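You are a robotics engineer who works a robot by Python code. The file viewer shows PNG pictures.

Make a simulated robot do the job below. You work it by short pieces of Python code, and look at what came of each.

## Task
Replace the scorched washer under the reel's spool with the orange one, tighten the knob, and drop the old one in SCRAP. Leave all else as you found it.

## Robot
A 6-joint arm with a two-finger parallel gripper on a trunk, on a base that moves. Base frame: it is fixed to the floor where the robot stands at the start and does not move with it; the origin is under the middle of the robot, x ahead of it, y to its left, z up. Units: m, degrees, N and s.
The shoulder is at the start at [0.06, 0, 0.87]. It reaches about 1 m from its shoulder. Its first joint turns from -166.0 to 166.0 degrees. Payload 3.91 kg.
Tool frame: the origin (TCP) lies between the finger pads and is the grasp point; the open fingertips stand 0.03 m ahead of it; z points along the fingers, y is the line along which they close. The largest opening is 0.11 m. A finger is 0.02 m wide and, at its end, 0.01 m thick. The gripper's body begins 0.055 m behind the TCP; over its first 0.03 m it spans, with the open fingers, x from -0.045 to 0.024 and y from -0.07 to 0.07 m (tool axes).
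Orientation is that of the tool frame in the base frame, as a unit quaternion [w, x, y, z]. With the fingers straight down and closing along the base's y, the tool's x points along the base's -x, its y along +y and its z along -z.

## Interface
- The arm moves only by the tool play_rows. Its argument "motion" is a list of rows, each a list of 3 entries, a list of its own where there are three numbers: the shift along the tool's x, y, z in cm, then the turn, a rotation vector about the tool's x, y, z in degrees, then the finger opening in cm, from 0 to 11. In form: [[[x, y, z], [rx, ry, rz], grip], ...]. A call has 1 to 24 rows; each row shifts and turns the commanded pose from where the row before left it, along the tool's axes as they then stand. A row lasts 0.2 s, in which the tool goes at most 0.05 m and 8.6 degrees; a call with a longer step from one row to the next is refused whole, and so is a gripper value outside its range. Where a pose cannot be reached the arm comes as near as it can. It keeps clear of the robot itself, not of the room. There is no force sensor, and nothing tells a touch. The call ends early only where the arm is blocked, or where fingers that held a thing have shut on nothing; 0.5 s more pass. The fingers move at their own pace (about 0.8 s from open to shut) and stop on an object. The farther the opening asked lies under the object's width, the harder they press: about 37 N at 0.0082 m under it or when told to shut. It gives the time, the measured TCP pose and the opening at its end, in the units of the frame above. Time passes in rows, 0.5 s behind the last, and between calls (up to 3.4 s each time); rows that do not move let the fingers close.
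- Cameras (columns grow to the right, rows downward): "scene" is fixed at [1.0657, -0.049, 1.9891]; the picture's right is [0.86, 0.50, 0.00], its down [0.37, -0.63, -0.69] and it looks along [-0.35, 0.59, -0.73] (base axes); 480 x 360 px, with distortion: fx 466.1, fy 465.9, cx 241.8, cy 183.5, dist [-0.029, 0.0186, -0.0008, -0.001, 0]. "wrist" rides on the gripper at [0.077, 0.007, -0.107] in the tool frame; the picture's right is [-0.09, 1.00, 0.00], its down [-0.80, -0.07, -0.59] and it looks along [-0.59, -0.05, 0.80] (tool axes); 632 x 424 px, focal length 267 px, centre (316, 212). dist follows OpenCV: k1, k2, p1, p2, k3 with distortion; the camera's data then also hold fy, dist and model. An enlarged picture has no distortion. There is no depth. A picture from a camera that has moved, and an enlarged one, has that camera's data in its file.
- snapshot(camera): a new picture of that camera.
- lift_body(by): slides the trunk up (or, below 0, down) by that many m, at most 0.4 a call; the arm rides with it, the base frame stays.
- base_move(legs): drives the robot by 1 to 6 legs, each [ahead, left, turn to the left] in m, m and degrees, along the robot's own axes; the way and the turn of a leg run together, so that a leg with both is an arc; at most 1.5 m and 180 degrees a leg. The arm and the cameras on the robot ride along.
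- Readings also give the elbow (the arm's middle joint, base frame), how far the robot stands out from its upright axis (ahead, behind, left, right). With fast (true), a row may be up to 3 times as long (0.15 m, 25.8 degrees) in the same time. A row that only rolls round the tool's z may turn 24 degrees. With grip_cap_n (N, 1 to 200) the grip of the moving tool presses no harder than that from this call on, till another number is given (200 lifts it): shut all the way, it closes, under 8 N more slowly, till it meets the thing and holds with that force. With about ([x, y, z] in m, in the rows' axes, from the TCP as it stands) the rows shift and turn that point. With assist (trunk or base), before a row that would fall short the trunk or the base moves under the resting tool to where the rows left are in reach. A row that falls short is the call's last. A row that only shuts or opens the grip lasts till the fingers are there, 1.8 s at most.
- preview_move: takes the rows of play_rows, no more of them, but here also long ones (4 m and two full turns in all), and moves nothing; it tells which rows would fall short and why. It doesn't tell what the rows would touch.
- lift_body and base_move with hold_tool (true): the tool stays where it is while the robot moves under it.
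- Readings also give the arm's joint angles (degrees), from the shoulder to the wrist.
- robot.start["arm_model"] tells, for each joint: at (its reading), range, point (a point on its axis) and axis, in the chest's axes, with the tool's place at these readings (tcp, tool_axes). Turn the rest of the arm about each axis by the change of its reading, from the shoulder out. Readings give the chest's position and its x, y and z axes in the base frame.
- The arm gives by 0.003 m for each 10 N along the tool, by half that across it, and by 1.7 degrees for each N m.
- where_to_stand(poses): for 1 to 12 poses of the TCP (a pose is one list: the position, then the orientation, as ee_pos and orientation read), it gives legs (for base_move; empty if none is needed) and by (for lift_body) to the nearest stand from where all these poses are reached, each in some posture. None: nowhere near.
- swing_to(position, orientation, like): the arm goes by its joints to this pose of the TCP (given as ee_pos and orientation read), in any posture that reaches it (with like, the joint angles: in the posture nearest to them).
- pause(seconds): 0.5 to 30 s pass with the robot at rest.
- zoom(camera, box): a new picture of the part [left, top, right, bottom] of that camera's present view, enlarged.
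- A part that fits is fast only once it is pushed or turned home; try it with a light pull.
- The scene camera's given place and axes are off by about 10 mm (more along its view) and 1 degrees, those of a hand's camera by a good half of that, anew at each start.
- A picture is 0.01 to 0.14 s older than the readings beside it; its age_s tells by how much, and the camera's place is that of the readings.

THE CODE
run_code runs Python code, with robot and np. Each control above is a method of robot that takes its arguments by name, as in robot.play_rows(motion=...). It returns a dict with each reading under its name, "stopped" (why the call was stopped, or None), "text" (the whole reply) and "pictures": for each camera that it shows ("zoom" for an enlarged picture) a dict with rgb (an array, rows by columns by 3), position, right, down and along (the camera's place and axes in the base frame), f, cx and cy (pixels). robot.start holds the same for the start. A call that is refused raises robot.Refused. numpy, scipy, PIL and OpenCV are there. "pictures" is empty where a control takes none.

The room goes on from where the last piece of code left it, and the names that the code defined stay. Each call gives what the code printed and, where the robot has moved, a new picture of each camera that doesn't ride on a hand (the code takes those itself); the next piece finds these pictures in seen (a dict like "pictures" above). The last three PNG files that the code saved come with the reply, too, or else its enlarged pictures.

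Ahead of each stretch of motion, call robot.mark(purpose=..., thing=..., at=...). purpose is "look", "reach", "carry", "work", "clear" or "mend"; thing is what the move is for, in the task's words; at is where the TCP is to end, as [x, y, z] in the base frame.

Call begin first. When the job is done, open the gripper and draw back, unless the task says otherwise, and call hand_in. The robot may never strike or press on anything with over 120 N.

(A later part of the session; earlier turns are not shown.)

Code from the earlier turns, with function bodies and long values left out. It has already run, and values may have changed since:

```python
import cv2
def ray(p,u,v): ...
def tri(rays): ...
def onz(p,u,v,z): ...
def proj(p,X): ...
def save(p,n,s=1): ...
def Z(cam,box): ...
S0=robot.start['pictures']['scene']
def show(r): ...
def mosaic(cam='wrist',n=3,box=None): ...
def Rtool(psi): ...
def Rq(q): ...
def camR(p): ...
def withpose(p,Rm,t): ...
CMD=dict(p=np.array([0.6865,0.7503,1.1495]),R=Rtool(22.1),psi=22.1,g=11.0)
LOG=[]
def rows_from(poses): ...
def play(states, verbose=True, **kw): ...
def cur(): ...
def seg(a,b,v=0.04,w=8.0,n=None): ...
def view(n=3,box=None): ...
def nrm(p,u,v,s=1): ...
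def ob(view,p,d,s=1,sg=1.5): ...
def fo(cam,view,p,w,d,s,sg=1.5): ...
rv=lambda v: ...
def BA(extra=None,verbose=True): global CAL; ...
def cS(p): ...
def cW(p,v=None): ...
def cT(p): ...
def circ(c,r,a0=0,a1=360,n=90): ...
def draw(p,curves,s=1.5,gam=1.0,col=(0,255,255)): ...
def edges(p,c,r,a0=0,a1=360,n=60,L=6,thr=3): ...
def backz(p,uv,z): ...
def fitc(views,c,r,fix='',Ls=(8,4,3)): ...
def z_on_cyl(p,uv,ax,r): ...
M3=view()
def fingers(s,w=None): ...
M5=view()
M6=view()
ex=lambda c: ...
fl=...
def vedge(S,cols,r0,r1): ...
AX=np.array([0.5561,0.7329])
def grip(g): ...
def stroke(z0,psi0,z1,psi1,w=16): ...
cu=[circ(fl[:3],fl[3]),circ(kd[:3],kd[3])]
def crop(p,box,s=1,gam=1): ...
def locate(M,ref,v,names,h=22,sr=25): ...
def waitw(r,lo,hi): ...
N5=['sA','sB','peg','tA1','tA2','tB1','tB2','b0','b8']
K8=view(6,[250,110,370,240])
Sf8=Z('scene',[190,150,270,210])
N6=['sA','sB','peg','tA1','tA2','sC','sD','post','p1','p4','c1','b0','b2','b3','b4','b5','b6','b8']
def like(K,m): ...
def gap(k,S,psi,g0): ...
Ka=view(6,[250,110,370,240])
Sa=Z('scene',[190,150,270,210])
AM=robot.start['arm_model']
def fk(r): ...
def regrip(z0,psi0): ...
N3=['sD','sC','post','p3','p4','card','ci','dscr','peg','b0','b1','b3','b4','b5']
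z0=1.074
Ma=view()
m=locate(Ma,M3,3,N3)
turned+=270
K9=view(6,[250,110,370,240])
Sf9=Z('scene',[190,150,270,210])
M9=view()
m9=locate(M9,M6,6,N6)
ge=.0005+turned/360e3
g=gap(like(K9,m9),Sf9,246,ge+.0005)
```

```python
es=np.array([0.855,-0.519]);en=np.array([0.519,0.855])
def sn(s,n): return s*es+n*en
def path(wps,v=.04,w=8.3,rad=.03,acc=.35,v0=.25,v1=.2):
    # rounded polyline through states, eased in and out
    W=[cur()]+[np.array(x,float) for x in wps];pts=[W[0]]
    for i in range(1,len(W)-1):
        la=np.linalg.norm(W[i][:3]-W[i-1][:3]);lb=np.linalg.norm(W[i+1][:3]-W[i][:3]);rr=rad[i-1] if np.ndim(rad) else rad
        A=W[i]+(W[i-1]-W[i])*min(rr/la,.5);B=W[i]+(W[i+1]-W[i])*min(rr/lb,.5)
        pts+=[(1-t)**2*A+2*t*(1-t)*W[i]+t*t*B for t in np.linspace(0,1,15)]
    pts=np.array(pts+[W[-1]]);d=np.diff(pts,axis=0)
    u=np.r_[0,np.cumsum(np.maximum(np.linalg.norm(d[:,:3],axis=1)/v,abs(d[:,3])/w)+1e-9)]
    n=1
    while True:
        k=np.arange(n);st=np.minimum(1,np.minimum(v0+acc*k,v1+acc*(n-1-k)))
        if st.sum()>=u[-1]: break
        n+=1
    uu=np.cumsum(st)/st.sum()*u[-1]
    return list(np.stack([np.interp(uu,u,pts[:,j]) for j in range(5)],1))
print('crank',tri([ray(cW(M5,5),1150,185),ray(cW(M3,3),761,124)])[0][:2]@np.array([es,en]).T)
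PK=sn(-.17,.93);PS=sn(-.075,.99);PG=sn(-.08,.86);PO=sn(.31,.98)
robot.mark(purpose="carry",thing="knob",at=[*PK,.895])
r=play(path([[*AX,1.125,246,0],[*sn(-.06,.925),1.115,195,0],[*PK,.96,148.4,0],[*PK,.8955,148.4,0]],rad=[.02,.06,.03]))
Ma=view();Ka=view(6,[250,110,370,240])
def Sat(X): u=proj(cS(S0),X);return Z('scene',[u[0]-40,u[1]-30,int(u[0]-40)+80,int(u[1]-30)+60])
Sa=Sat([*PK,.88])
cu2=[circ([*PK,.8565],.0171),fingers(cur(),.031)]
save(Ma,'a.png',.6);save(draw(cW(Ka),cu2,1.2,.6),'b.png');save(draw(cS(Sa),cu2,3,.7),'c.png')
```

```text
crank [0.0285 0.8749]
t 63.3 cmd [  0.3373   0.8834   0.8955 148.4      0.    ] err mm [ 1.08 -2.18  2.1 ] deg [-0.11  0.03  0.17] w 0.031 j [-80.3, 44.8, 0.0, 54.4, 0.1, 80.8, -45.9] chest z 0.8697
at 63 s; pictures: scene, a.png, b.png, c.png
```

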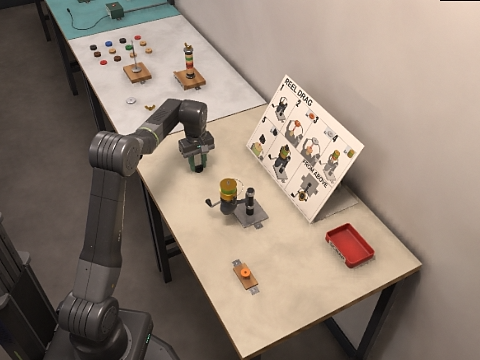

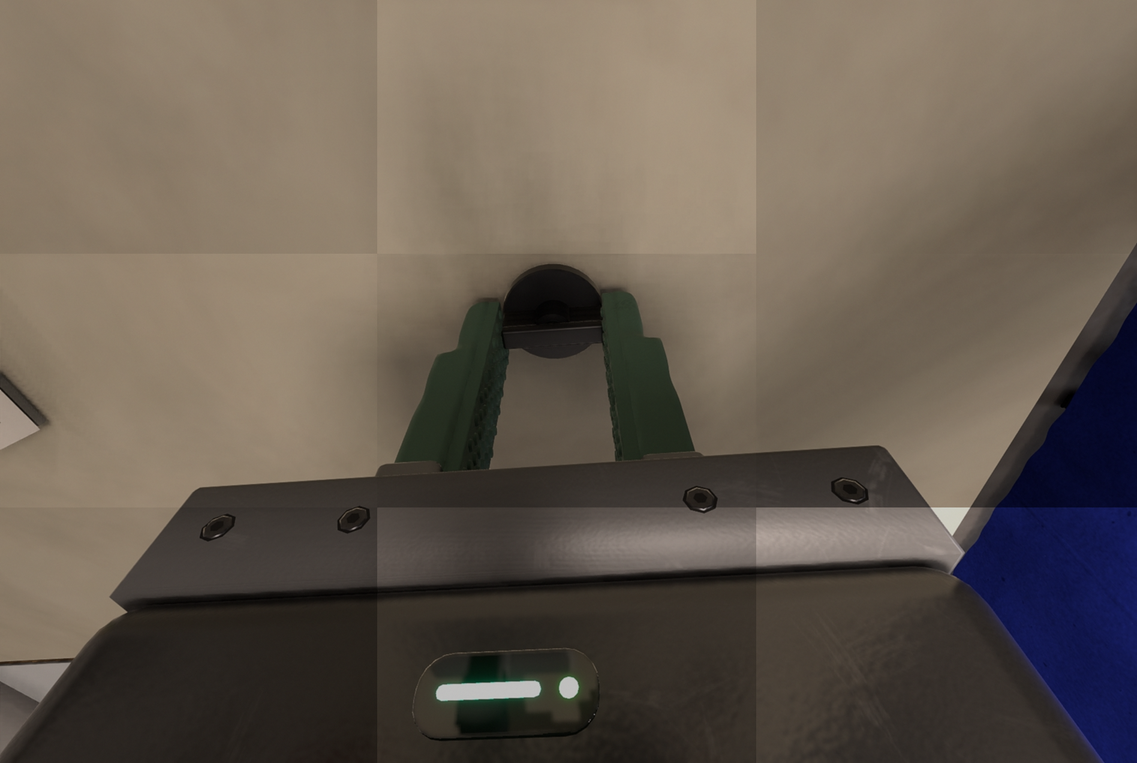

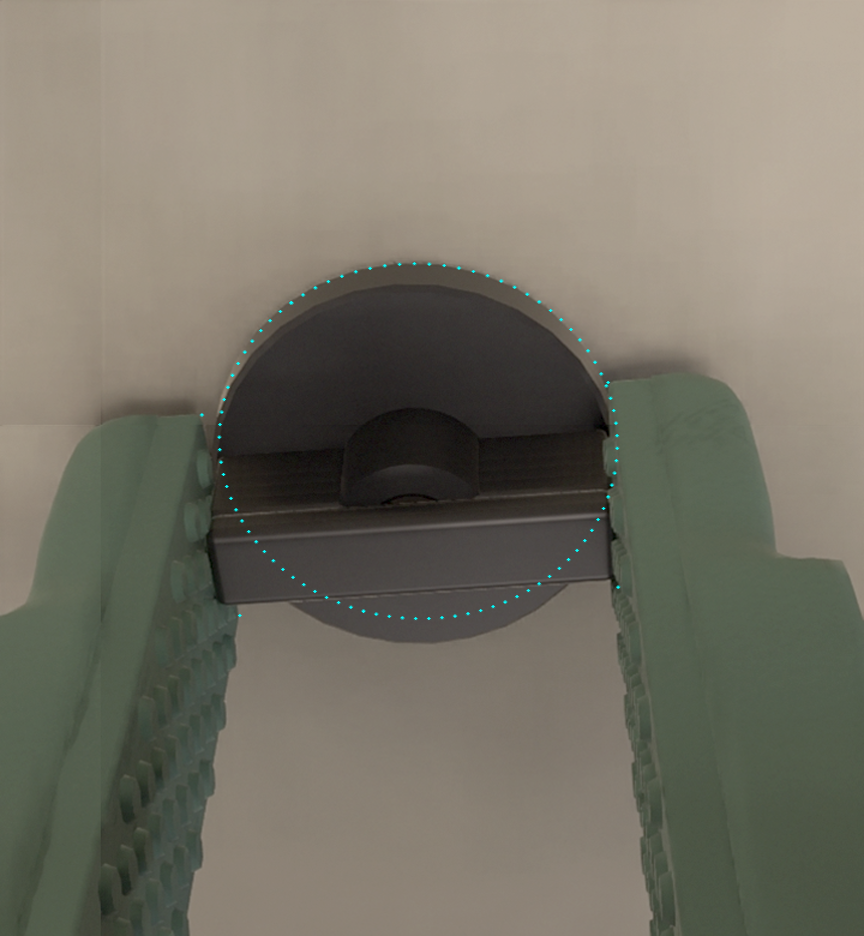

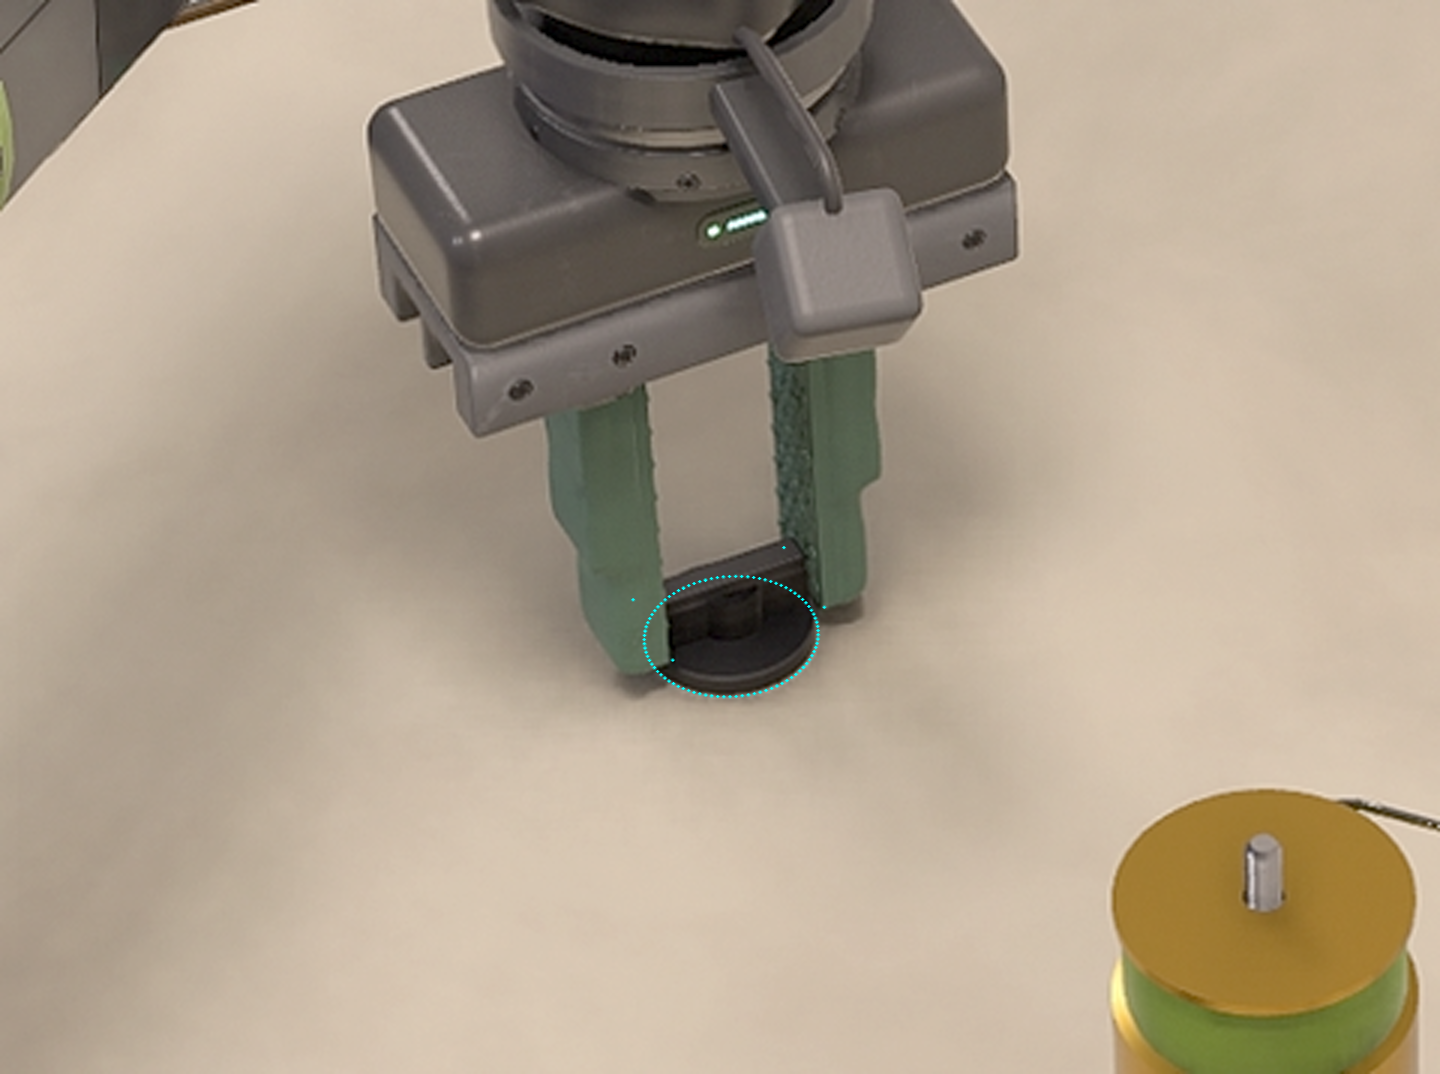

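```python
def shift(A,B,box,sr=8):
    g=lambda p:cv2.cvtColor(p['rgb'],cv2.COLOR_RGB2GRAY).astype(np.float32)
    x0,y0,x1,y1=box;m=cv2.matchTemplate(g(B)[y0-sr:y1+sr,x0-sr:x1+sr],g(A)[y0:y1,x0:x1],cv2.TM_CCOEFF_NORMED)
    j,i=np.unravel_index(m[1:-1,1:-1].argmax(),(2*sr-1,2*sr-1));i+=1;j+=1;sub=lambda a,b,c:.5*(a-c)/(a-2*b+c)
    return np.array([i-sr+sub(*m[j,i-1:i+2]),j-sr+sub(*m[j-1:j+2,i]),m.max()])
r=play([[*PK,.893,148.4,0]]);Sb=Sat([*PK,.88])
robot.mark(purpose="clear",thing="knob",at=[*PK,.93])
r=play([grip(4.6)]);Sc=Sat([*PK,.88]);Kc=view(6,[250,110,370,240])
print('px per mm',np.diff(proj(cS(Sa),[[*PK,.858],[*PK,.857]]),axis=0))
print('knob',shift(Sa,Sb,[228,195,262,238]),shift(Sb,Sc,[228,195,262,238]),'hand',shift(Sa,Sb,[150,100,220,140]),shift(Sb,Sc,[150,100,200,135]))
KNOB_VIEW=(Kc,Sc)
save(draw(cW(Kc),cu2,1.2,.6),'b.png');save(draw(cS(Sc),cu2,3,.7),'c.png')
```

```text
t 63.7 cmd [  0.3373   0.8834   0.893  148.4      0.    ] err mm [ 1.28 -2.38  4.6 ] deg [0.2  0.3  0.02] w 0.031 j [-80.3, 44.7, 0.0, 54.6, 0.1, 80.5, -45.9] chest z 0.8698
t 64.5 cmd [  0.3373   0.8834   0.893  148.4      4.6   ] err mm [-0.32 -2.18  1.1 ] deg [0.2  0.3  0.02] w 0.0461 j [-80.3, 44.8, 0.0, 54.9, 0.2, 80.2, -45.9] chest z 0.8696
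px per mm [[0.0964 1.2186]]
knob [0.2982 0.1104 0.9978] [0.4159 0.3179 0.9898] hand [-0.0502  0.5643  0.9564] [0.8783 4.495  0.9365]
at 65 s; pictures: scene, b.png, c.png
```

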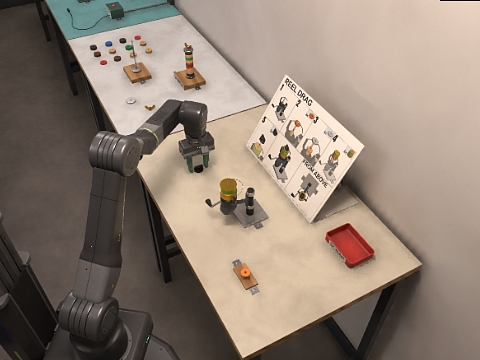

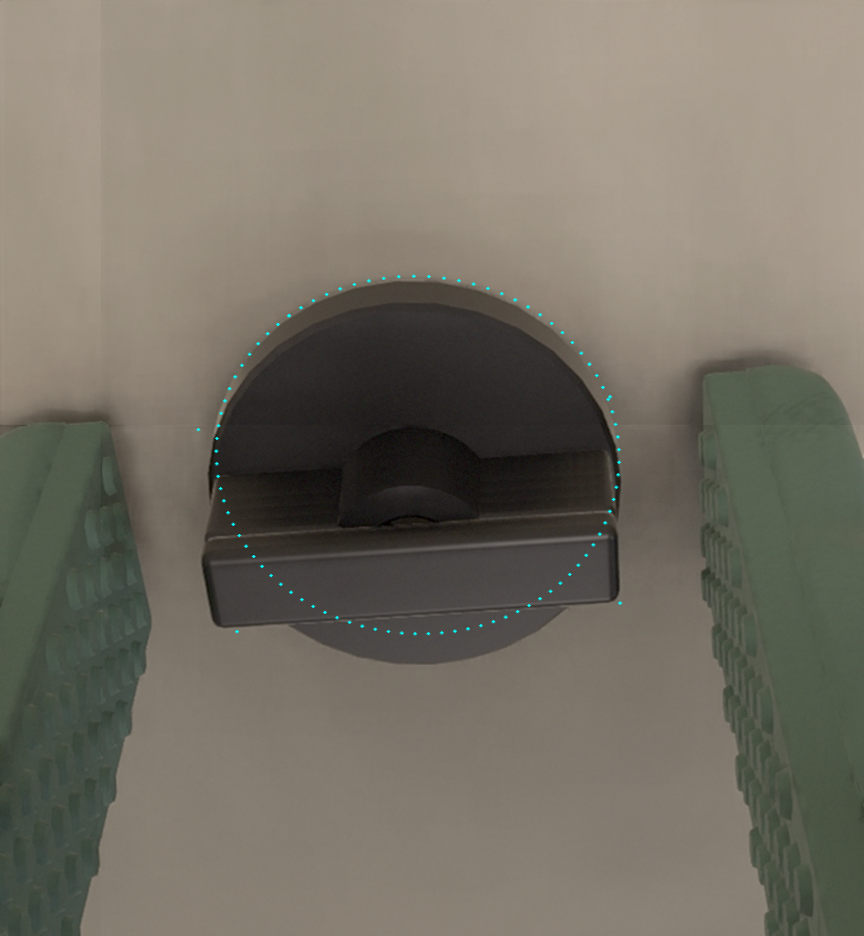

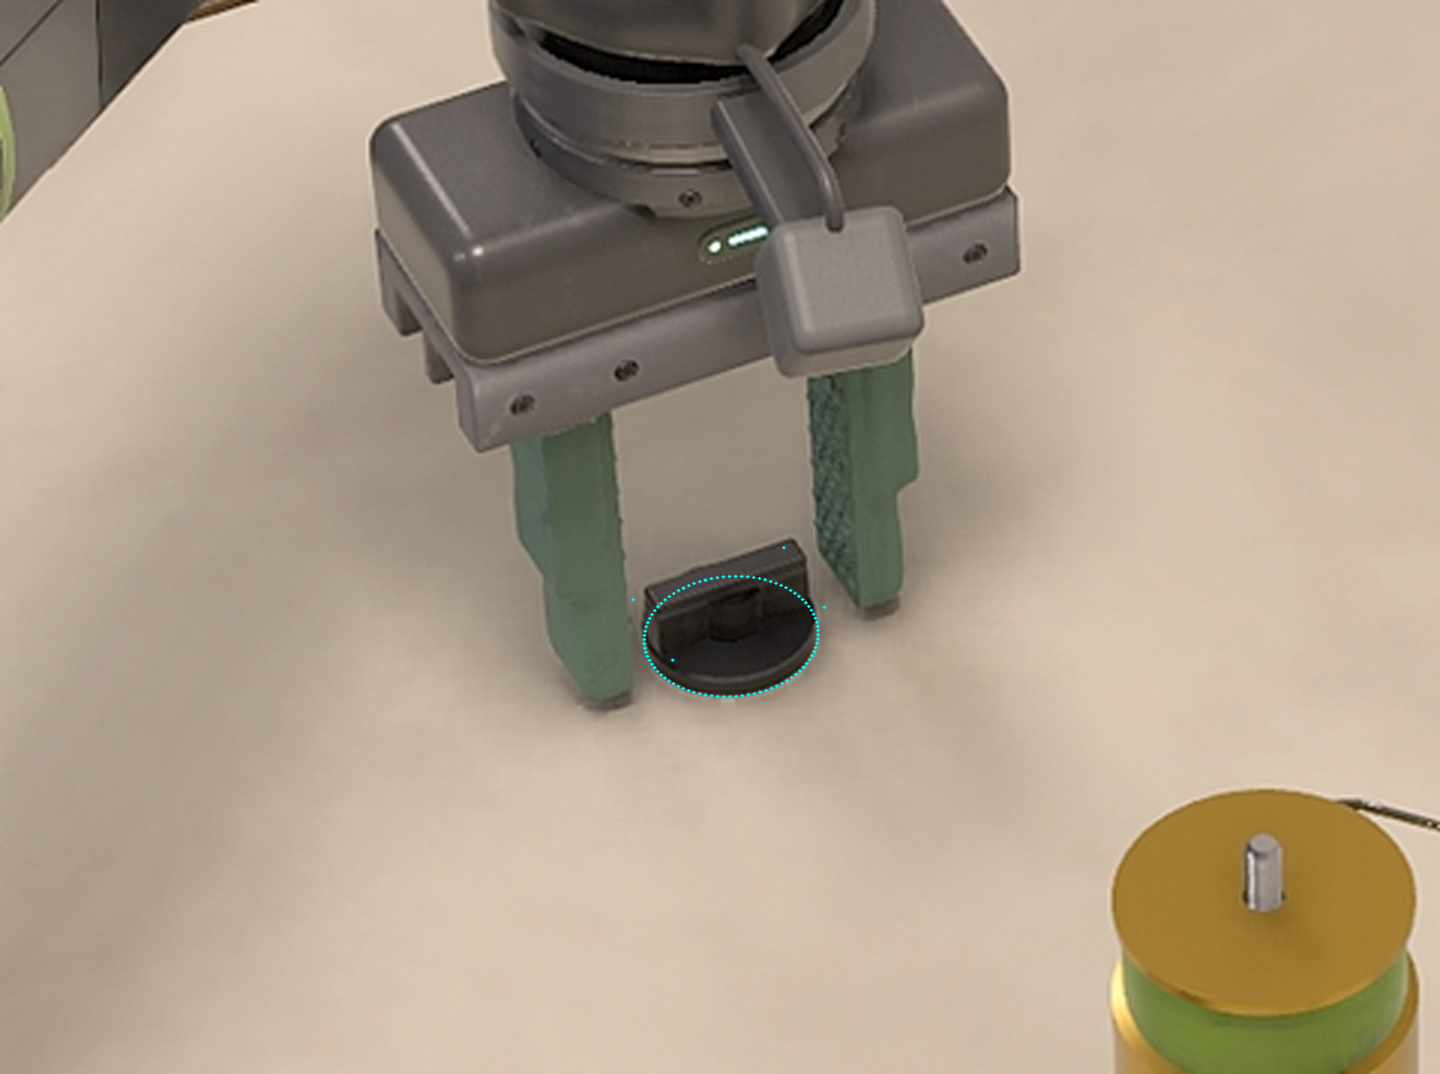

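```python
robot.mark(purpose="reach",thing="spool",at=[*AX,1.048])
r=play(path([[*PK,.97,148.4,5.0],[*sn(-.03,.922),1.115,85,6.2],[*AX,1.11,58.6,6.2],[*AX,1.048,58.6,6.2]],rad=[.03,.05,.025]))
Ma=view();Ka=view(6,[240,110,380,240]);Sa=Z('scene',[190,150,270,210])
m=locate(Ma,M5,5,N5)
cu2=[circ(fl[:3],fl[3]),circ([*fl[:2],1.045],.003,n=20),circ(fl[:3],.0035,n=20)]
save(draw(like(Ka,m),cu2,1.6,.6),'b.png');save(draw(cS(Sa),cu2,3,.7),'c.png')
```

```text
t 68.4 cmd [ 0.5561  0.7329  1.048  58.6     6.2   ] err mm [-0.1 -1.1 -0.3] deg [-0.21  0.14 -0.03] w 0.0623 j [-57.8, 22.7, 0.0, 64.5, 0.1, 92.9, 21.4] chest z 0.8692
located n 7 rms 0.16633935119767826 rot [-0.0256  0.2078  0.052 ] d mm [ 0.4628 -1.9402 -0.137 ] tcp [0.5566 0.731  1.0479]
at 68 s; pictures: scene, b.png, c.png
```

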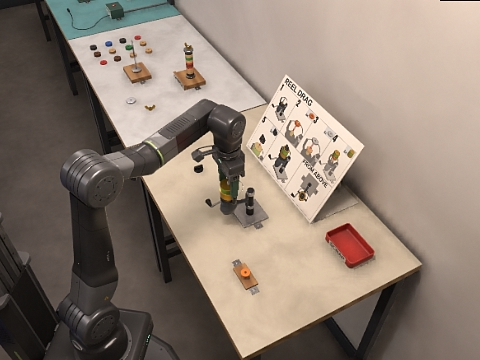

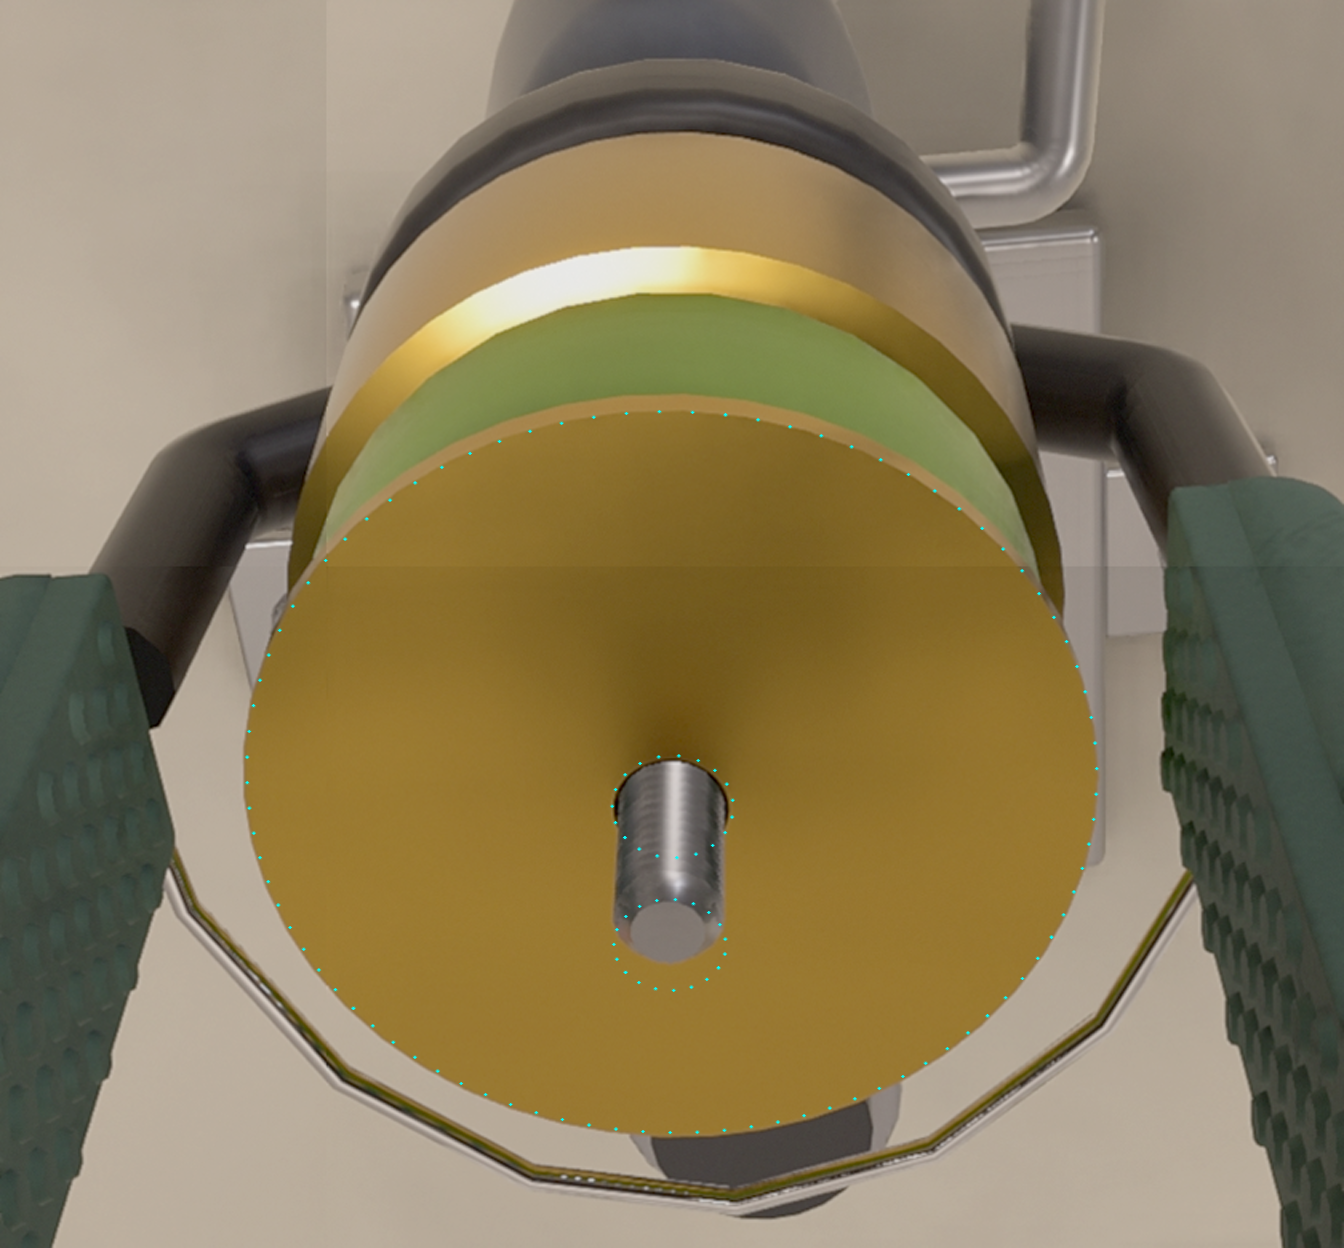

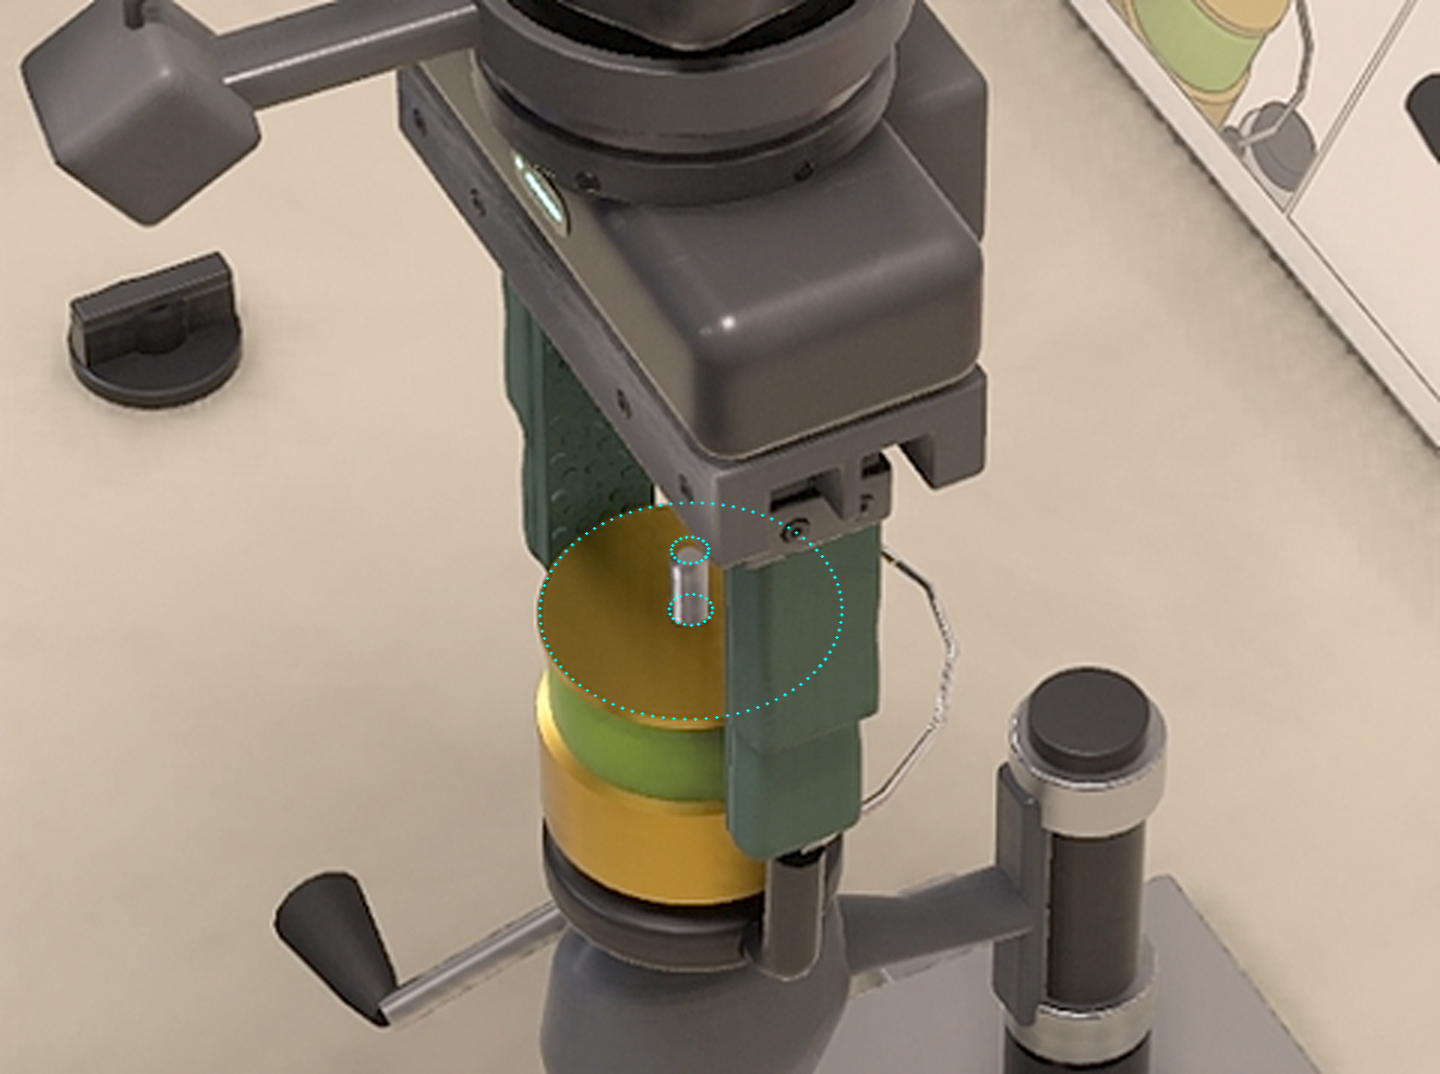

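```python
SH=np.array([0.55595,0.73285]);ZT=1.0437
A2=AX+[-.0006,.0017]
r=play([[*A2,1.047,58.6,5.6],[*A2,1.047,58.6,0]])
Ma=view();KS0=view(6,[240,110,380,240]);m=locate(Ma,M5,5,N5);mS0=m
assert .044<r['width']<.052
robot.mark(purpose="carry",thing="spool",at=[*PS,.918])
r=play(path([[*A2,1.122,58.6,0]],v=.015))
Ma=view();Ka=view(6,[240,80,380,240]);Sa=Z('scene',[190,150,270,210])
m=locate(Ma,M5,5,N5)
save(KS0,'a.png');save(draw(like(Ka,m),[],1.3,.6),'b.png');save(draw(cS(Sa),[],3,.7),'c.png')
```

```text
t 69.5 cmd [ 0.5555  0.7346  1.047  58.6     0.    ] err mm [ 0.2 -1.   0.6] deg [-0.11  0.2  -0.03] w 0.0468 j [-57.9, 23.0, 0.0, 64.2, 0.2, 92.9, 21.5] chest z 0.8692
located n 8 rms 0.13762523993622075 rot [-0.0129  0.2707  0.0301] d mm [ 0.7002 -1.1759 -0.4898] tcp [0.5562 0.7334 1.0465]
t 71.5 cmd [ 0.5555  0.7346  1.122  58.6     0.    ] err mm [ 0.1  0.  -0.2] deg [-0.01  0.26  0.07] w 0.0468 j [-57.9, 23.2, 0.0, 52.1, 0.3, 104.8, 21.6] chest z 0.8692
located n 8 rms 0.31145404944857086 rot [-0.0297  0.2773  0.0108] d mm [ 0.0478 -0.5577 -0.7214] tcp [0.5555 0.734  1.1213]
at 71 s; pictures: scene, a.png, b.png, c.png
```

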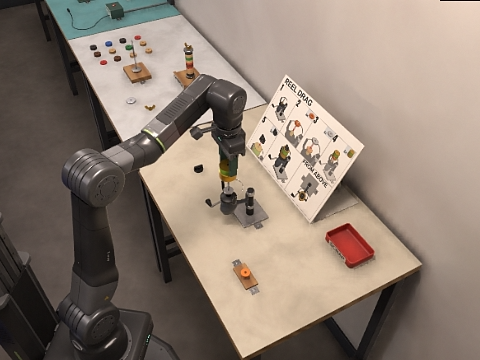

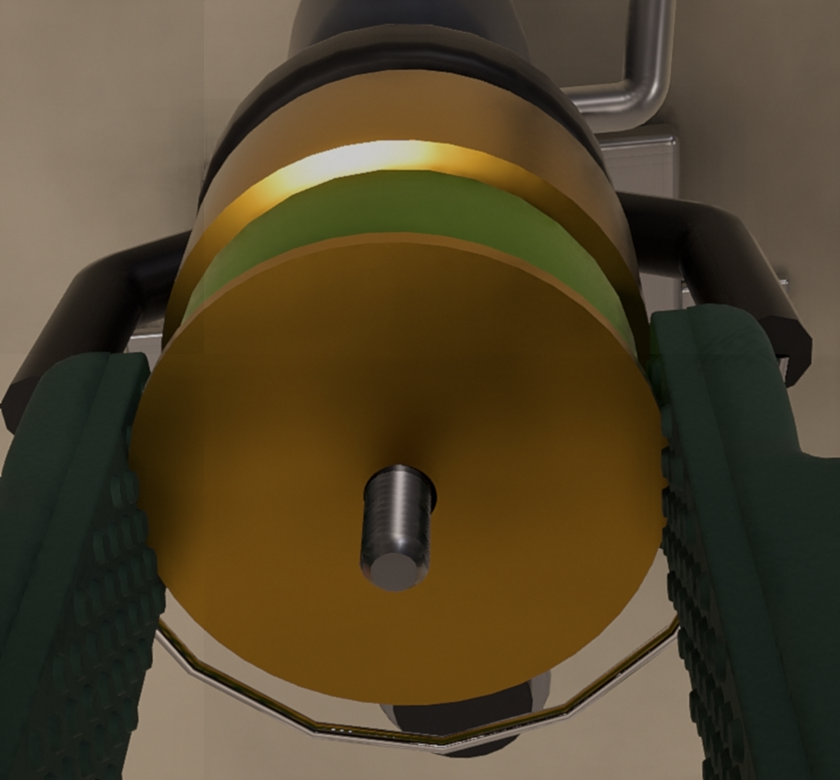

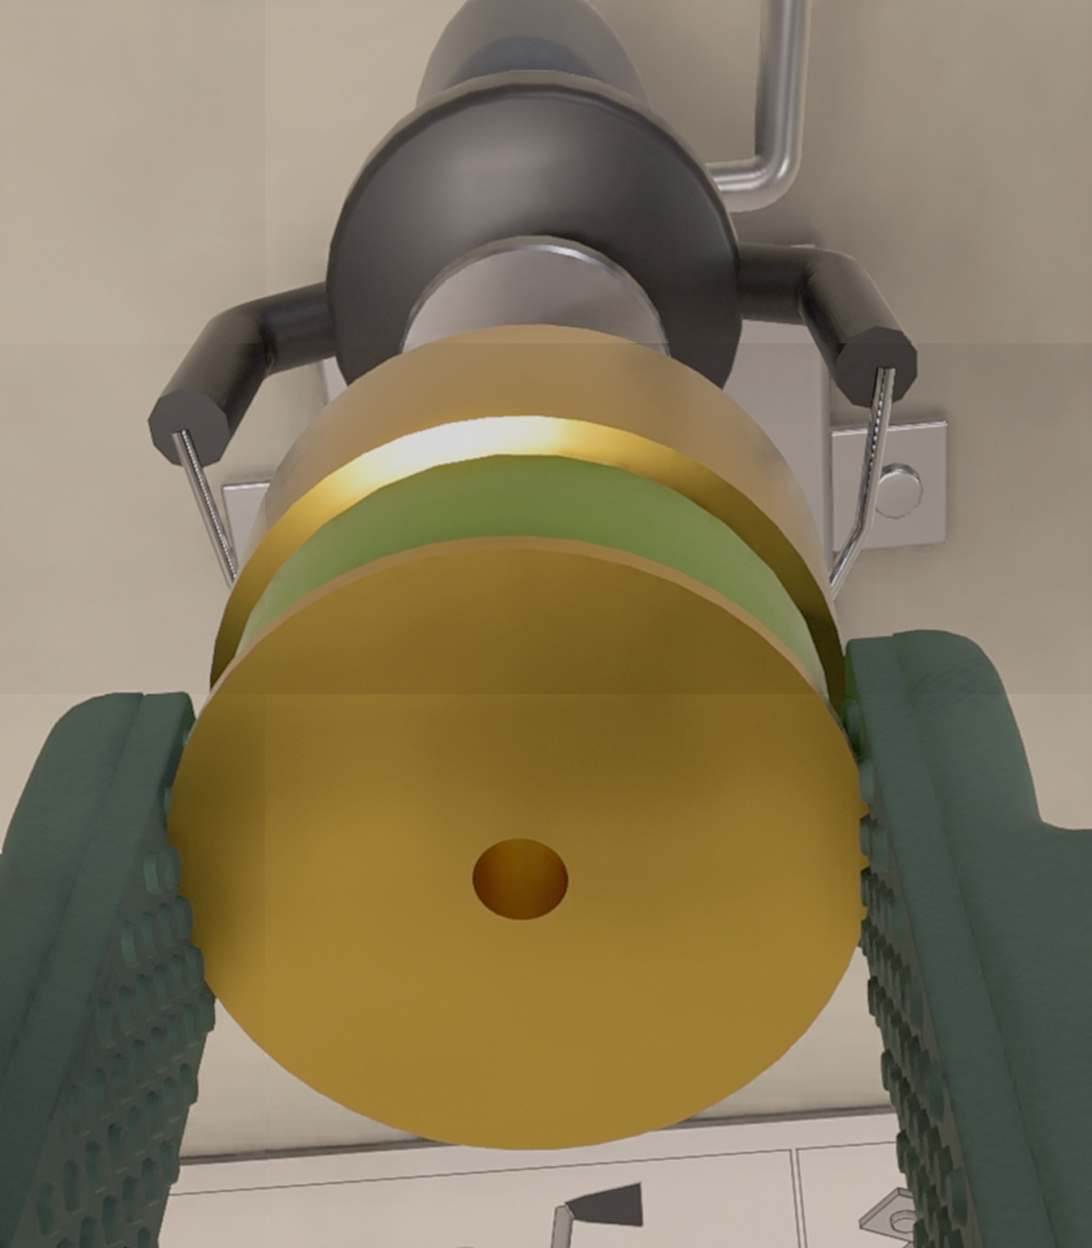

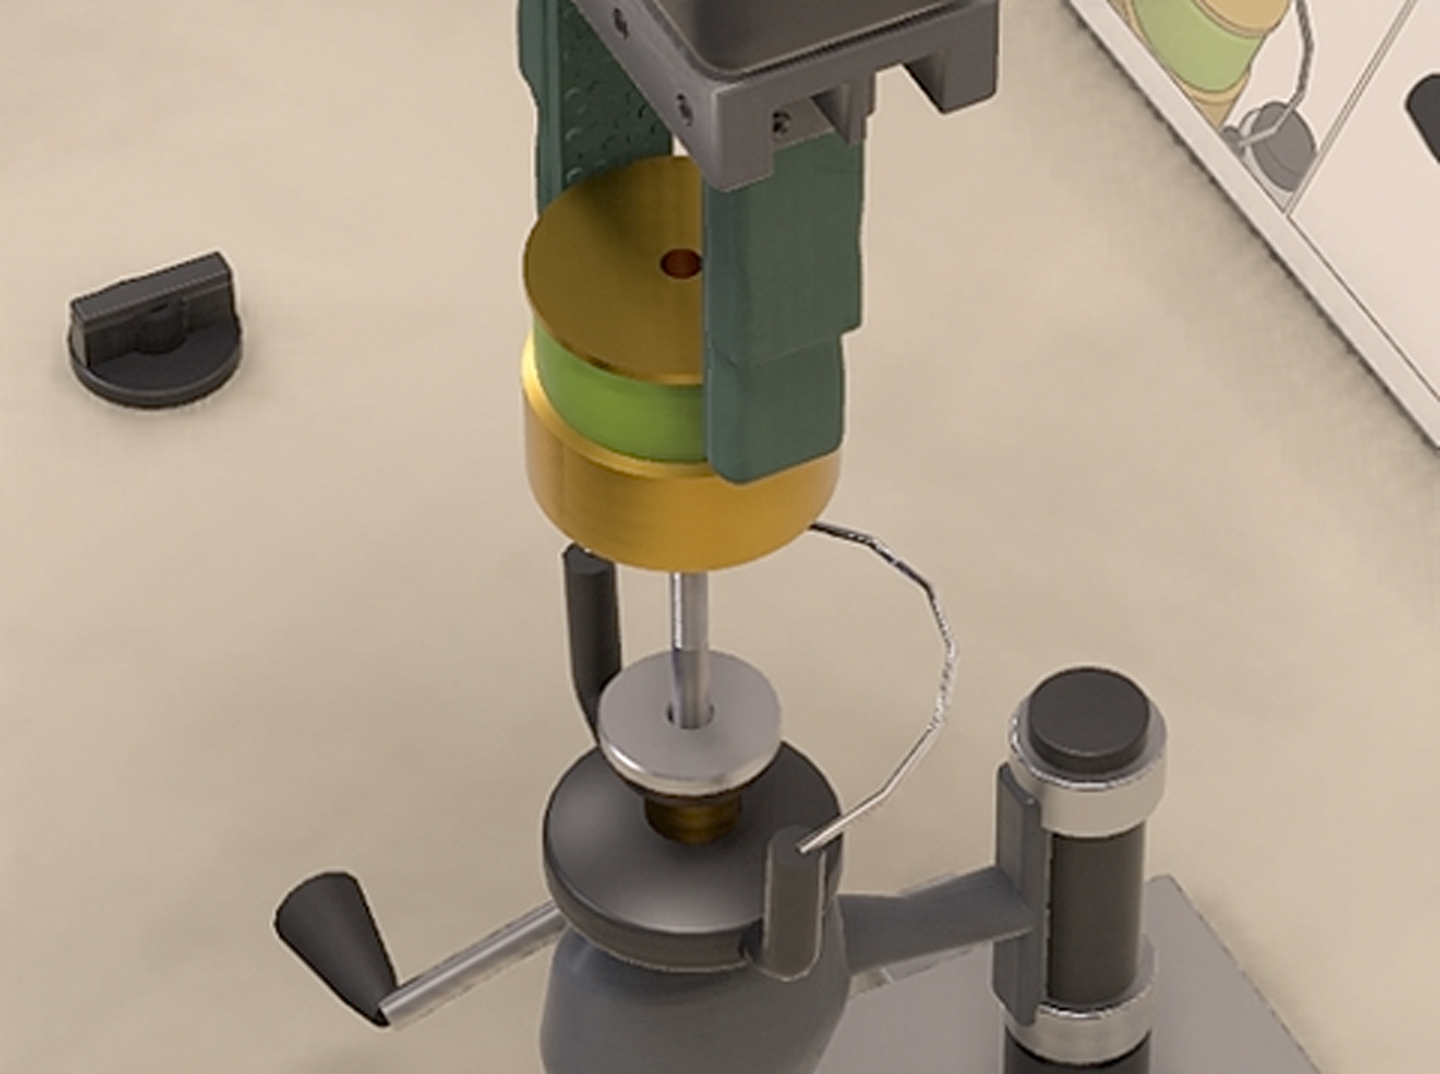

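```python
KS1=Ka
robot.mark(purpose="carry",thing="spool",at=[*PS,.9175])
r=play(path([[*sn(-.03,.97),1.118,58.6,0],[*PS,.99,58.6,0],[*PS,.9175,58.6,0]],rad=[.06,.03],v1=.12,acc=.3))
Sb=Sat([*PS,.88]);Kb=view(6,[240,110,380,240])
save(draw(cW(Kb),[],1.3,.6),'b.png');save(draw(cS(Sb),[circ([*PS,.856],.0255)],3,.7),'c.png')
```

```text
t 74.2 cmd [ 0.4497  0.8854  0.9175 58.6     0.    ] err mm [ 1.215 -2.375 -1.   ] deg [-0.06  0.1   0.07] w 0.0468 j [-69.8, 43.8, 0.0, 52.8, 0.3, 83.4, 33.4] chest z 0.8692
at 74 s; pictures: scene, b.png, c.png
```

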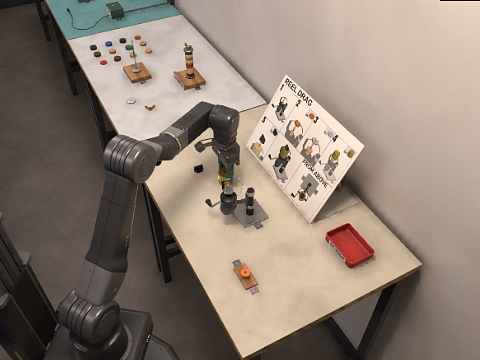

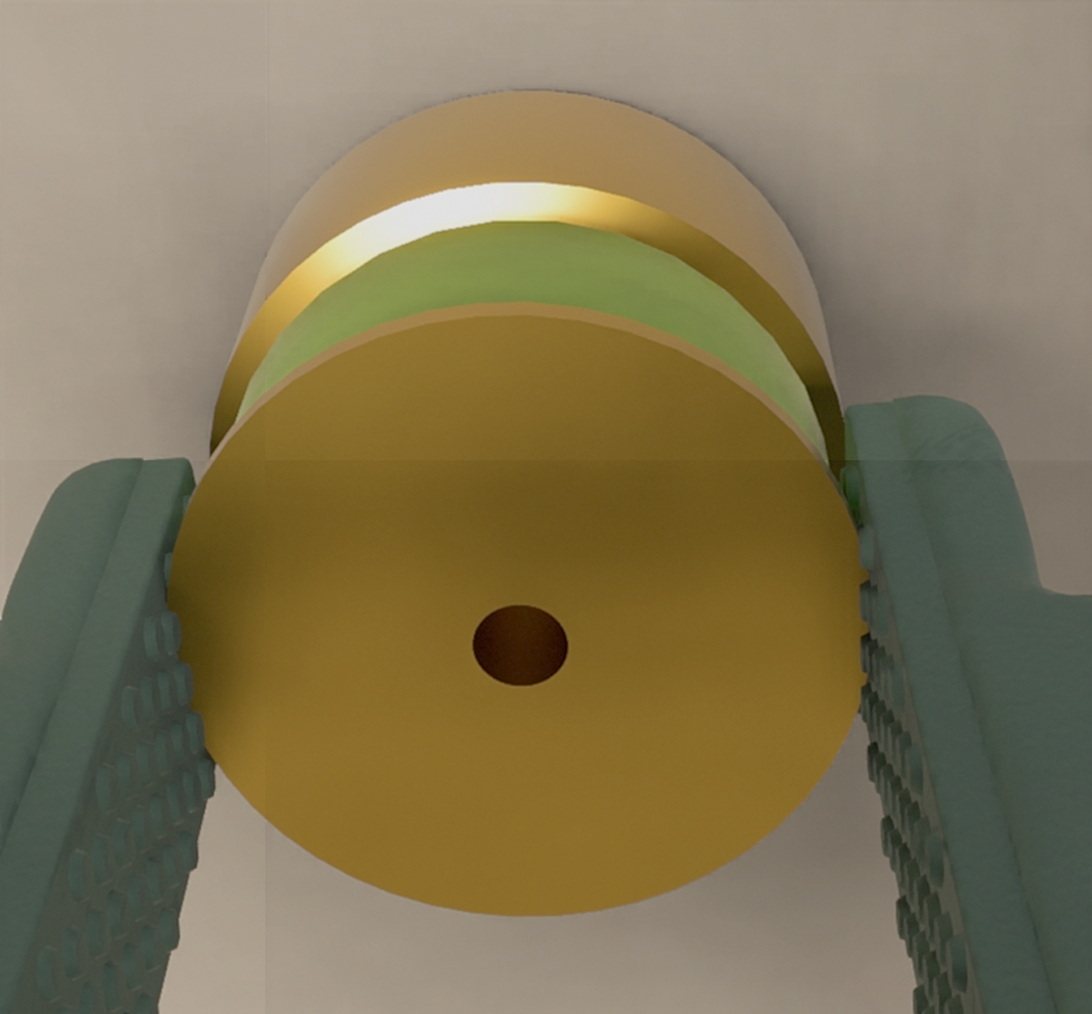

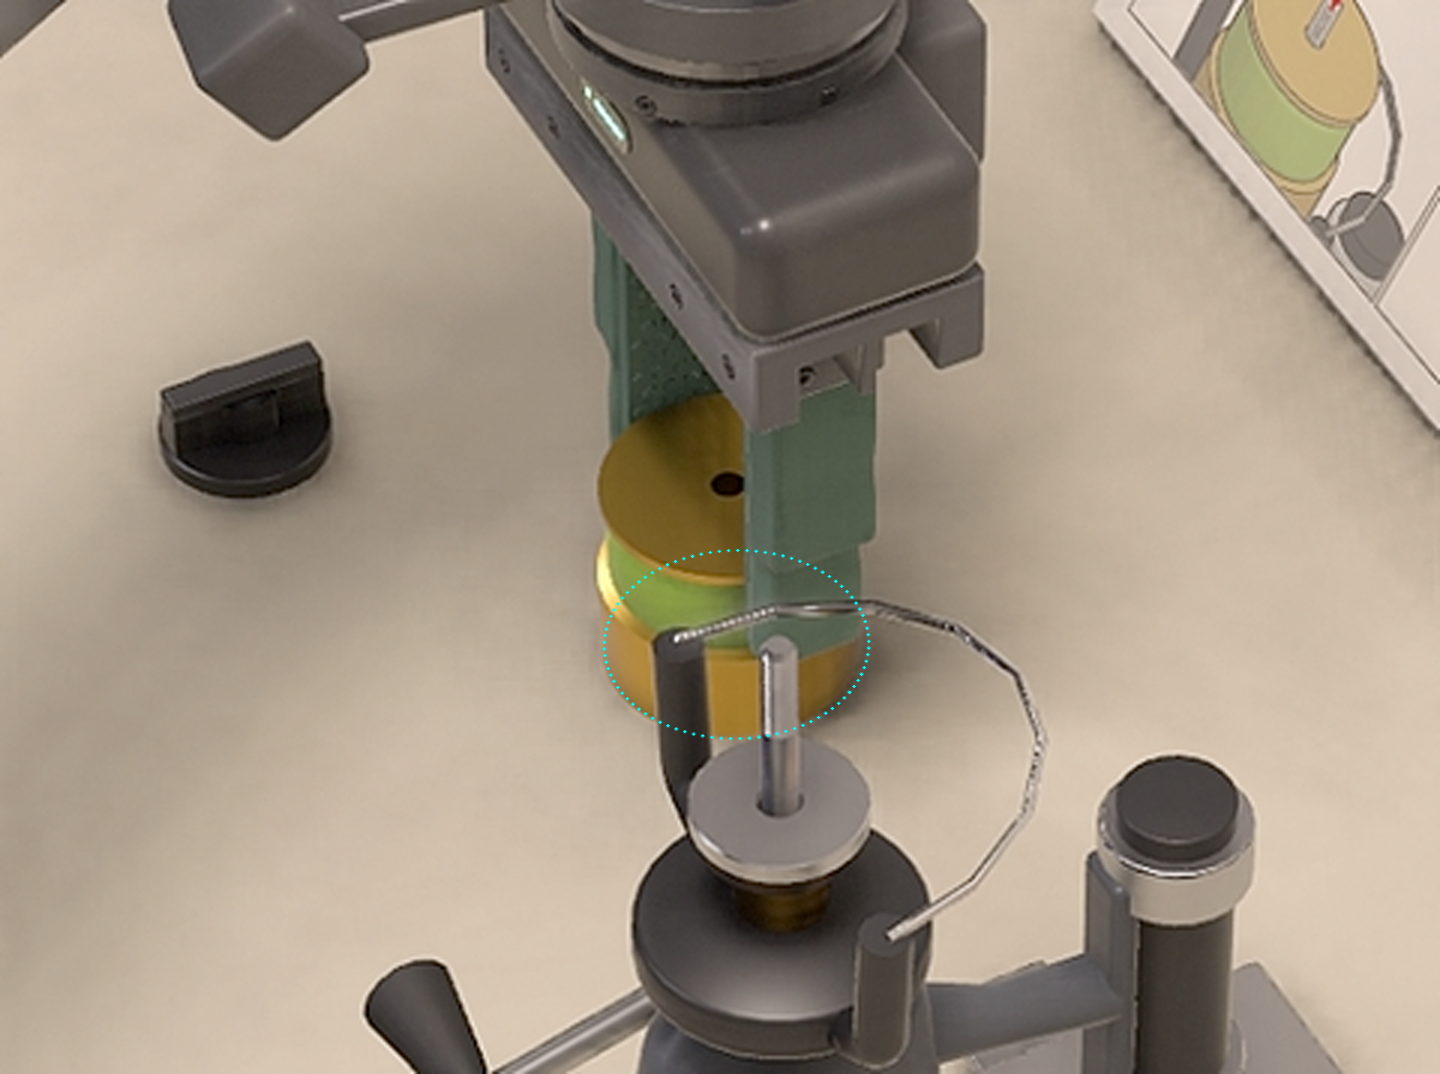

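```python
Sa=Sb
r=play([[*PS,.9163,58.6,0]]);Sb=Sat([*PS,.88])
robot.mark(purpose="clear",thing="spool",at=[*PS,.96])
r=play([grip(6.2)]);Sc=Sat([*PS,.88]);Kc=view(6,[240,110,380,240]);SPOOL_VIEW=(Kc,Sc)
print('spool',shift(Sa,Sb,[195,152,245,198]),shift(Sb,Sc,[195,152,245,198]),'hand',shift(Sa,Sb,[160,20,240,90]),shift(Sb,Sc,[160,20,240,90]))
Sw=Z('scene',[213,181,245,205]);sw=cS(Sw)
gw=fitc([(sw,0,360)],[*SH,1.0065],.0147,fix='y',Ls=(14,8,6))
gw=fitc([(sw,20,220)],[*SH,1.0065],.0147,fix='xy',Ls=(14,8,6))
save(draw(sw,[circ(gw[:3],gw[3]),[[*SH,ZT]]],3,.55),'c.png')
```

```text
t 74.9 cmd [ 0.4497  0.8854  0.9163 58.6     0.    ] err mm [ 0.115 -0.675  0.7  ] deg [-0.16  0.04 -0.03] w 0.0468 j [-69.9, 44.0, 0.0, 52.6, 0.2, 83.5, 33.5] chest z 0.8692
t 75.6 cmd [ 0.4497  0.8854  0.9163 58.6     6.2   ] err mm [-0.085 -0.975 -1.3  ] deg [-0.16  0.04 -0.03] w 0.0618 j [-69.9, 43.9, 0.0, 52.9, 0.1, 83.2, 33.6] chest z 0.8691
spool [ 0.9449 -0.8292  0.9956] [-0.2384  0.1332  0.9819] hand [ 0.8931 -0.8542  0.9927] [-2.0906  2.2452  0.9587]
circle mm [ 555.26  732.85 1006.55   14.85] n [60] mad 0.188
circle mm [ 555.95  732.85 1007.09   14.57] n [58] mad 0.307
at 76 s; pictures: scene, c.png
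```

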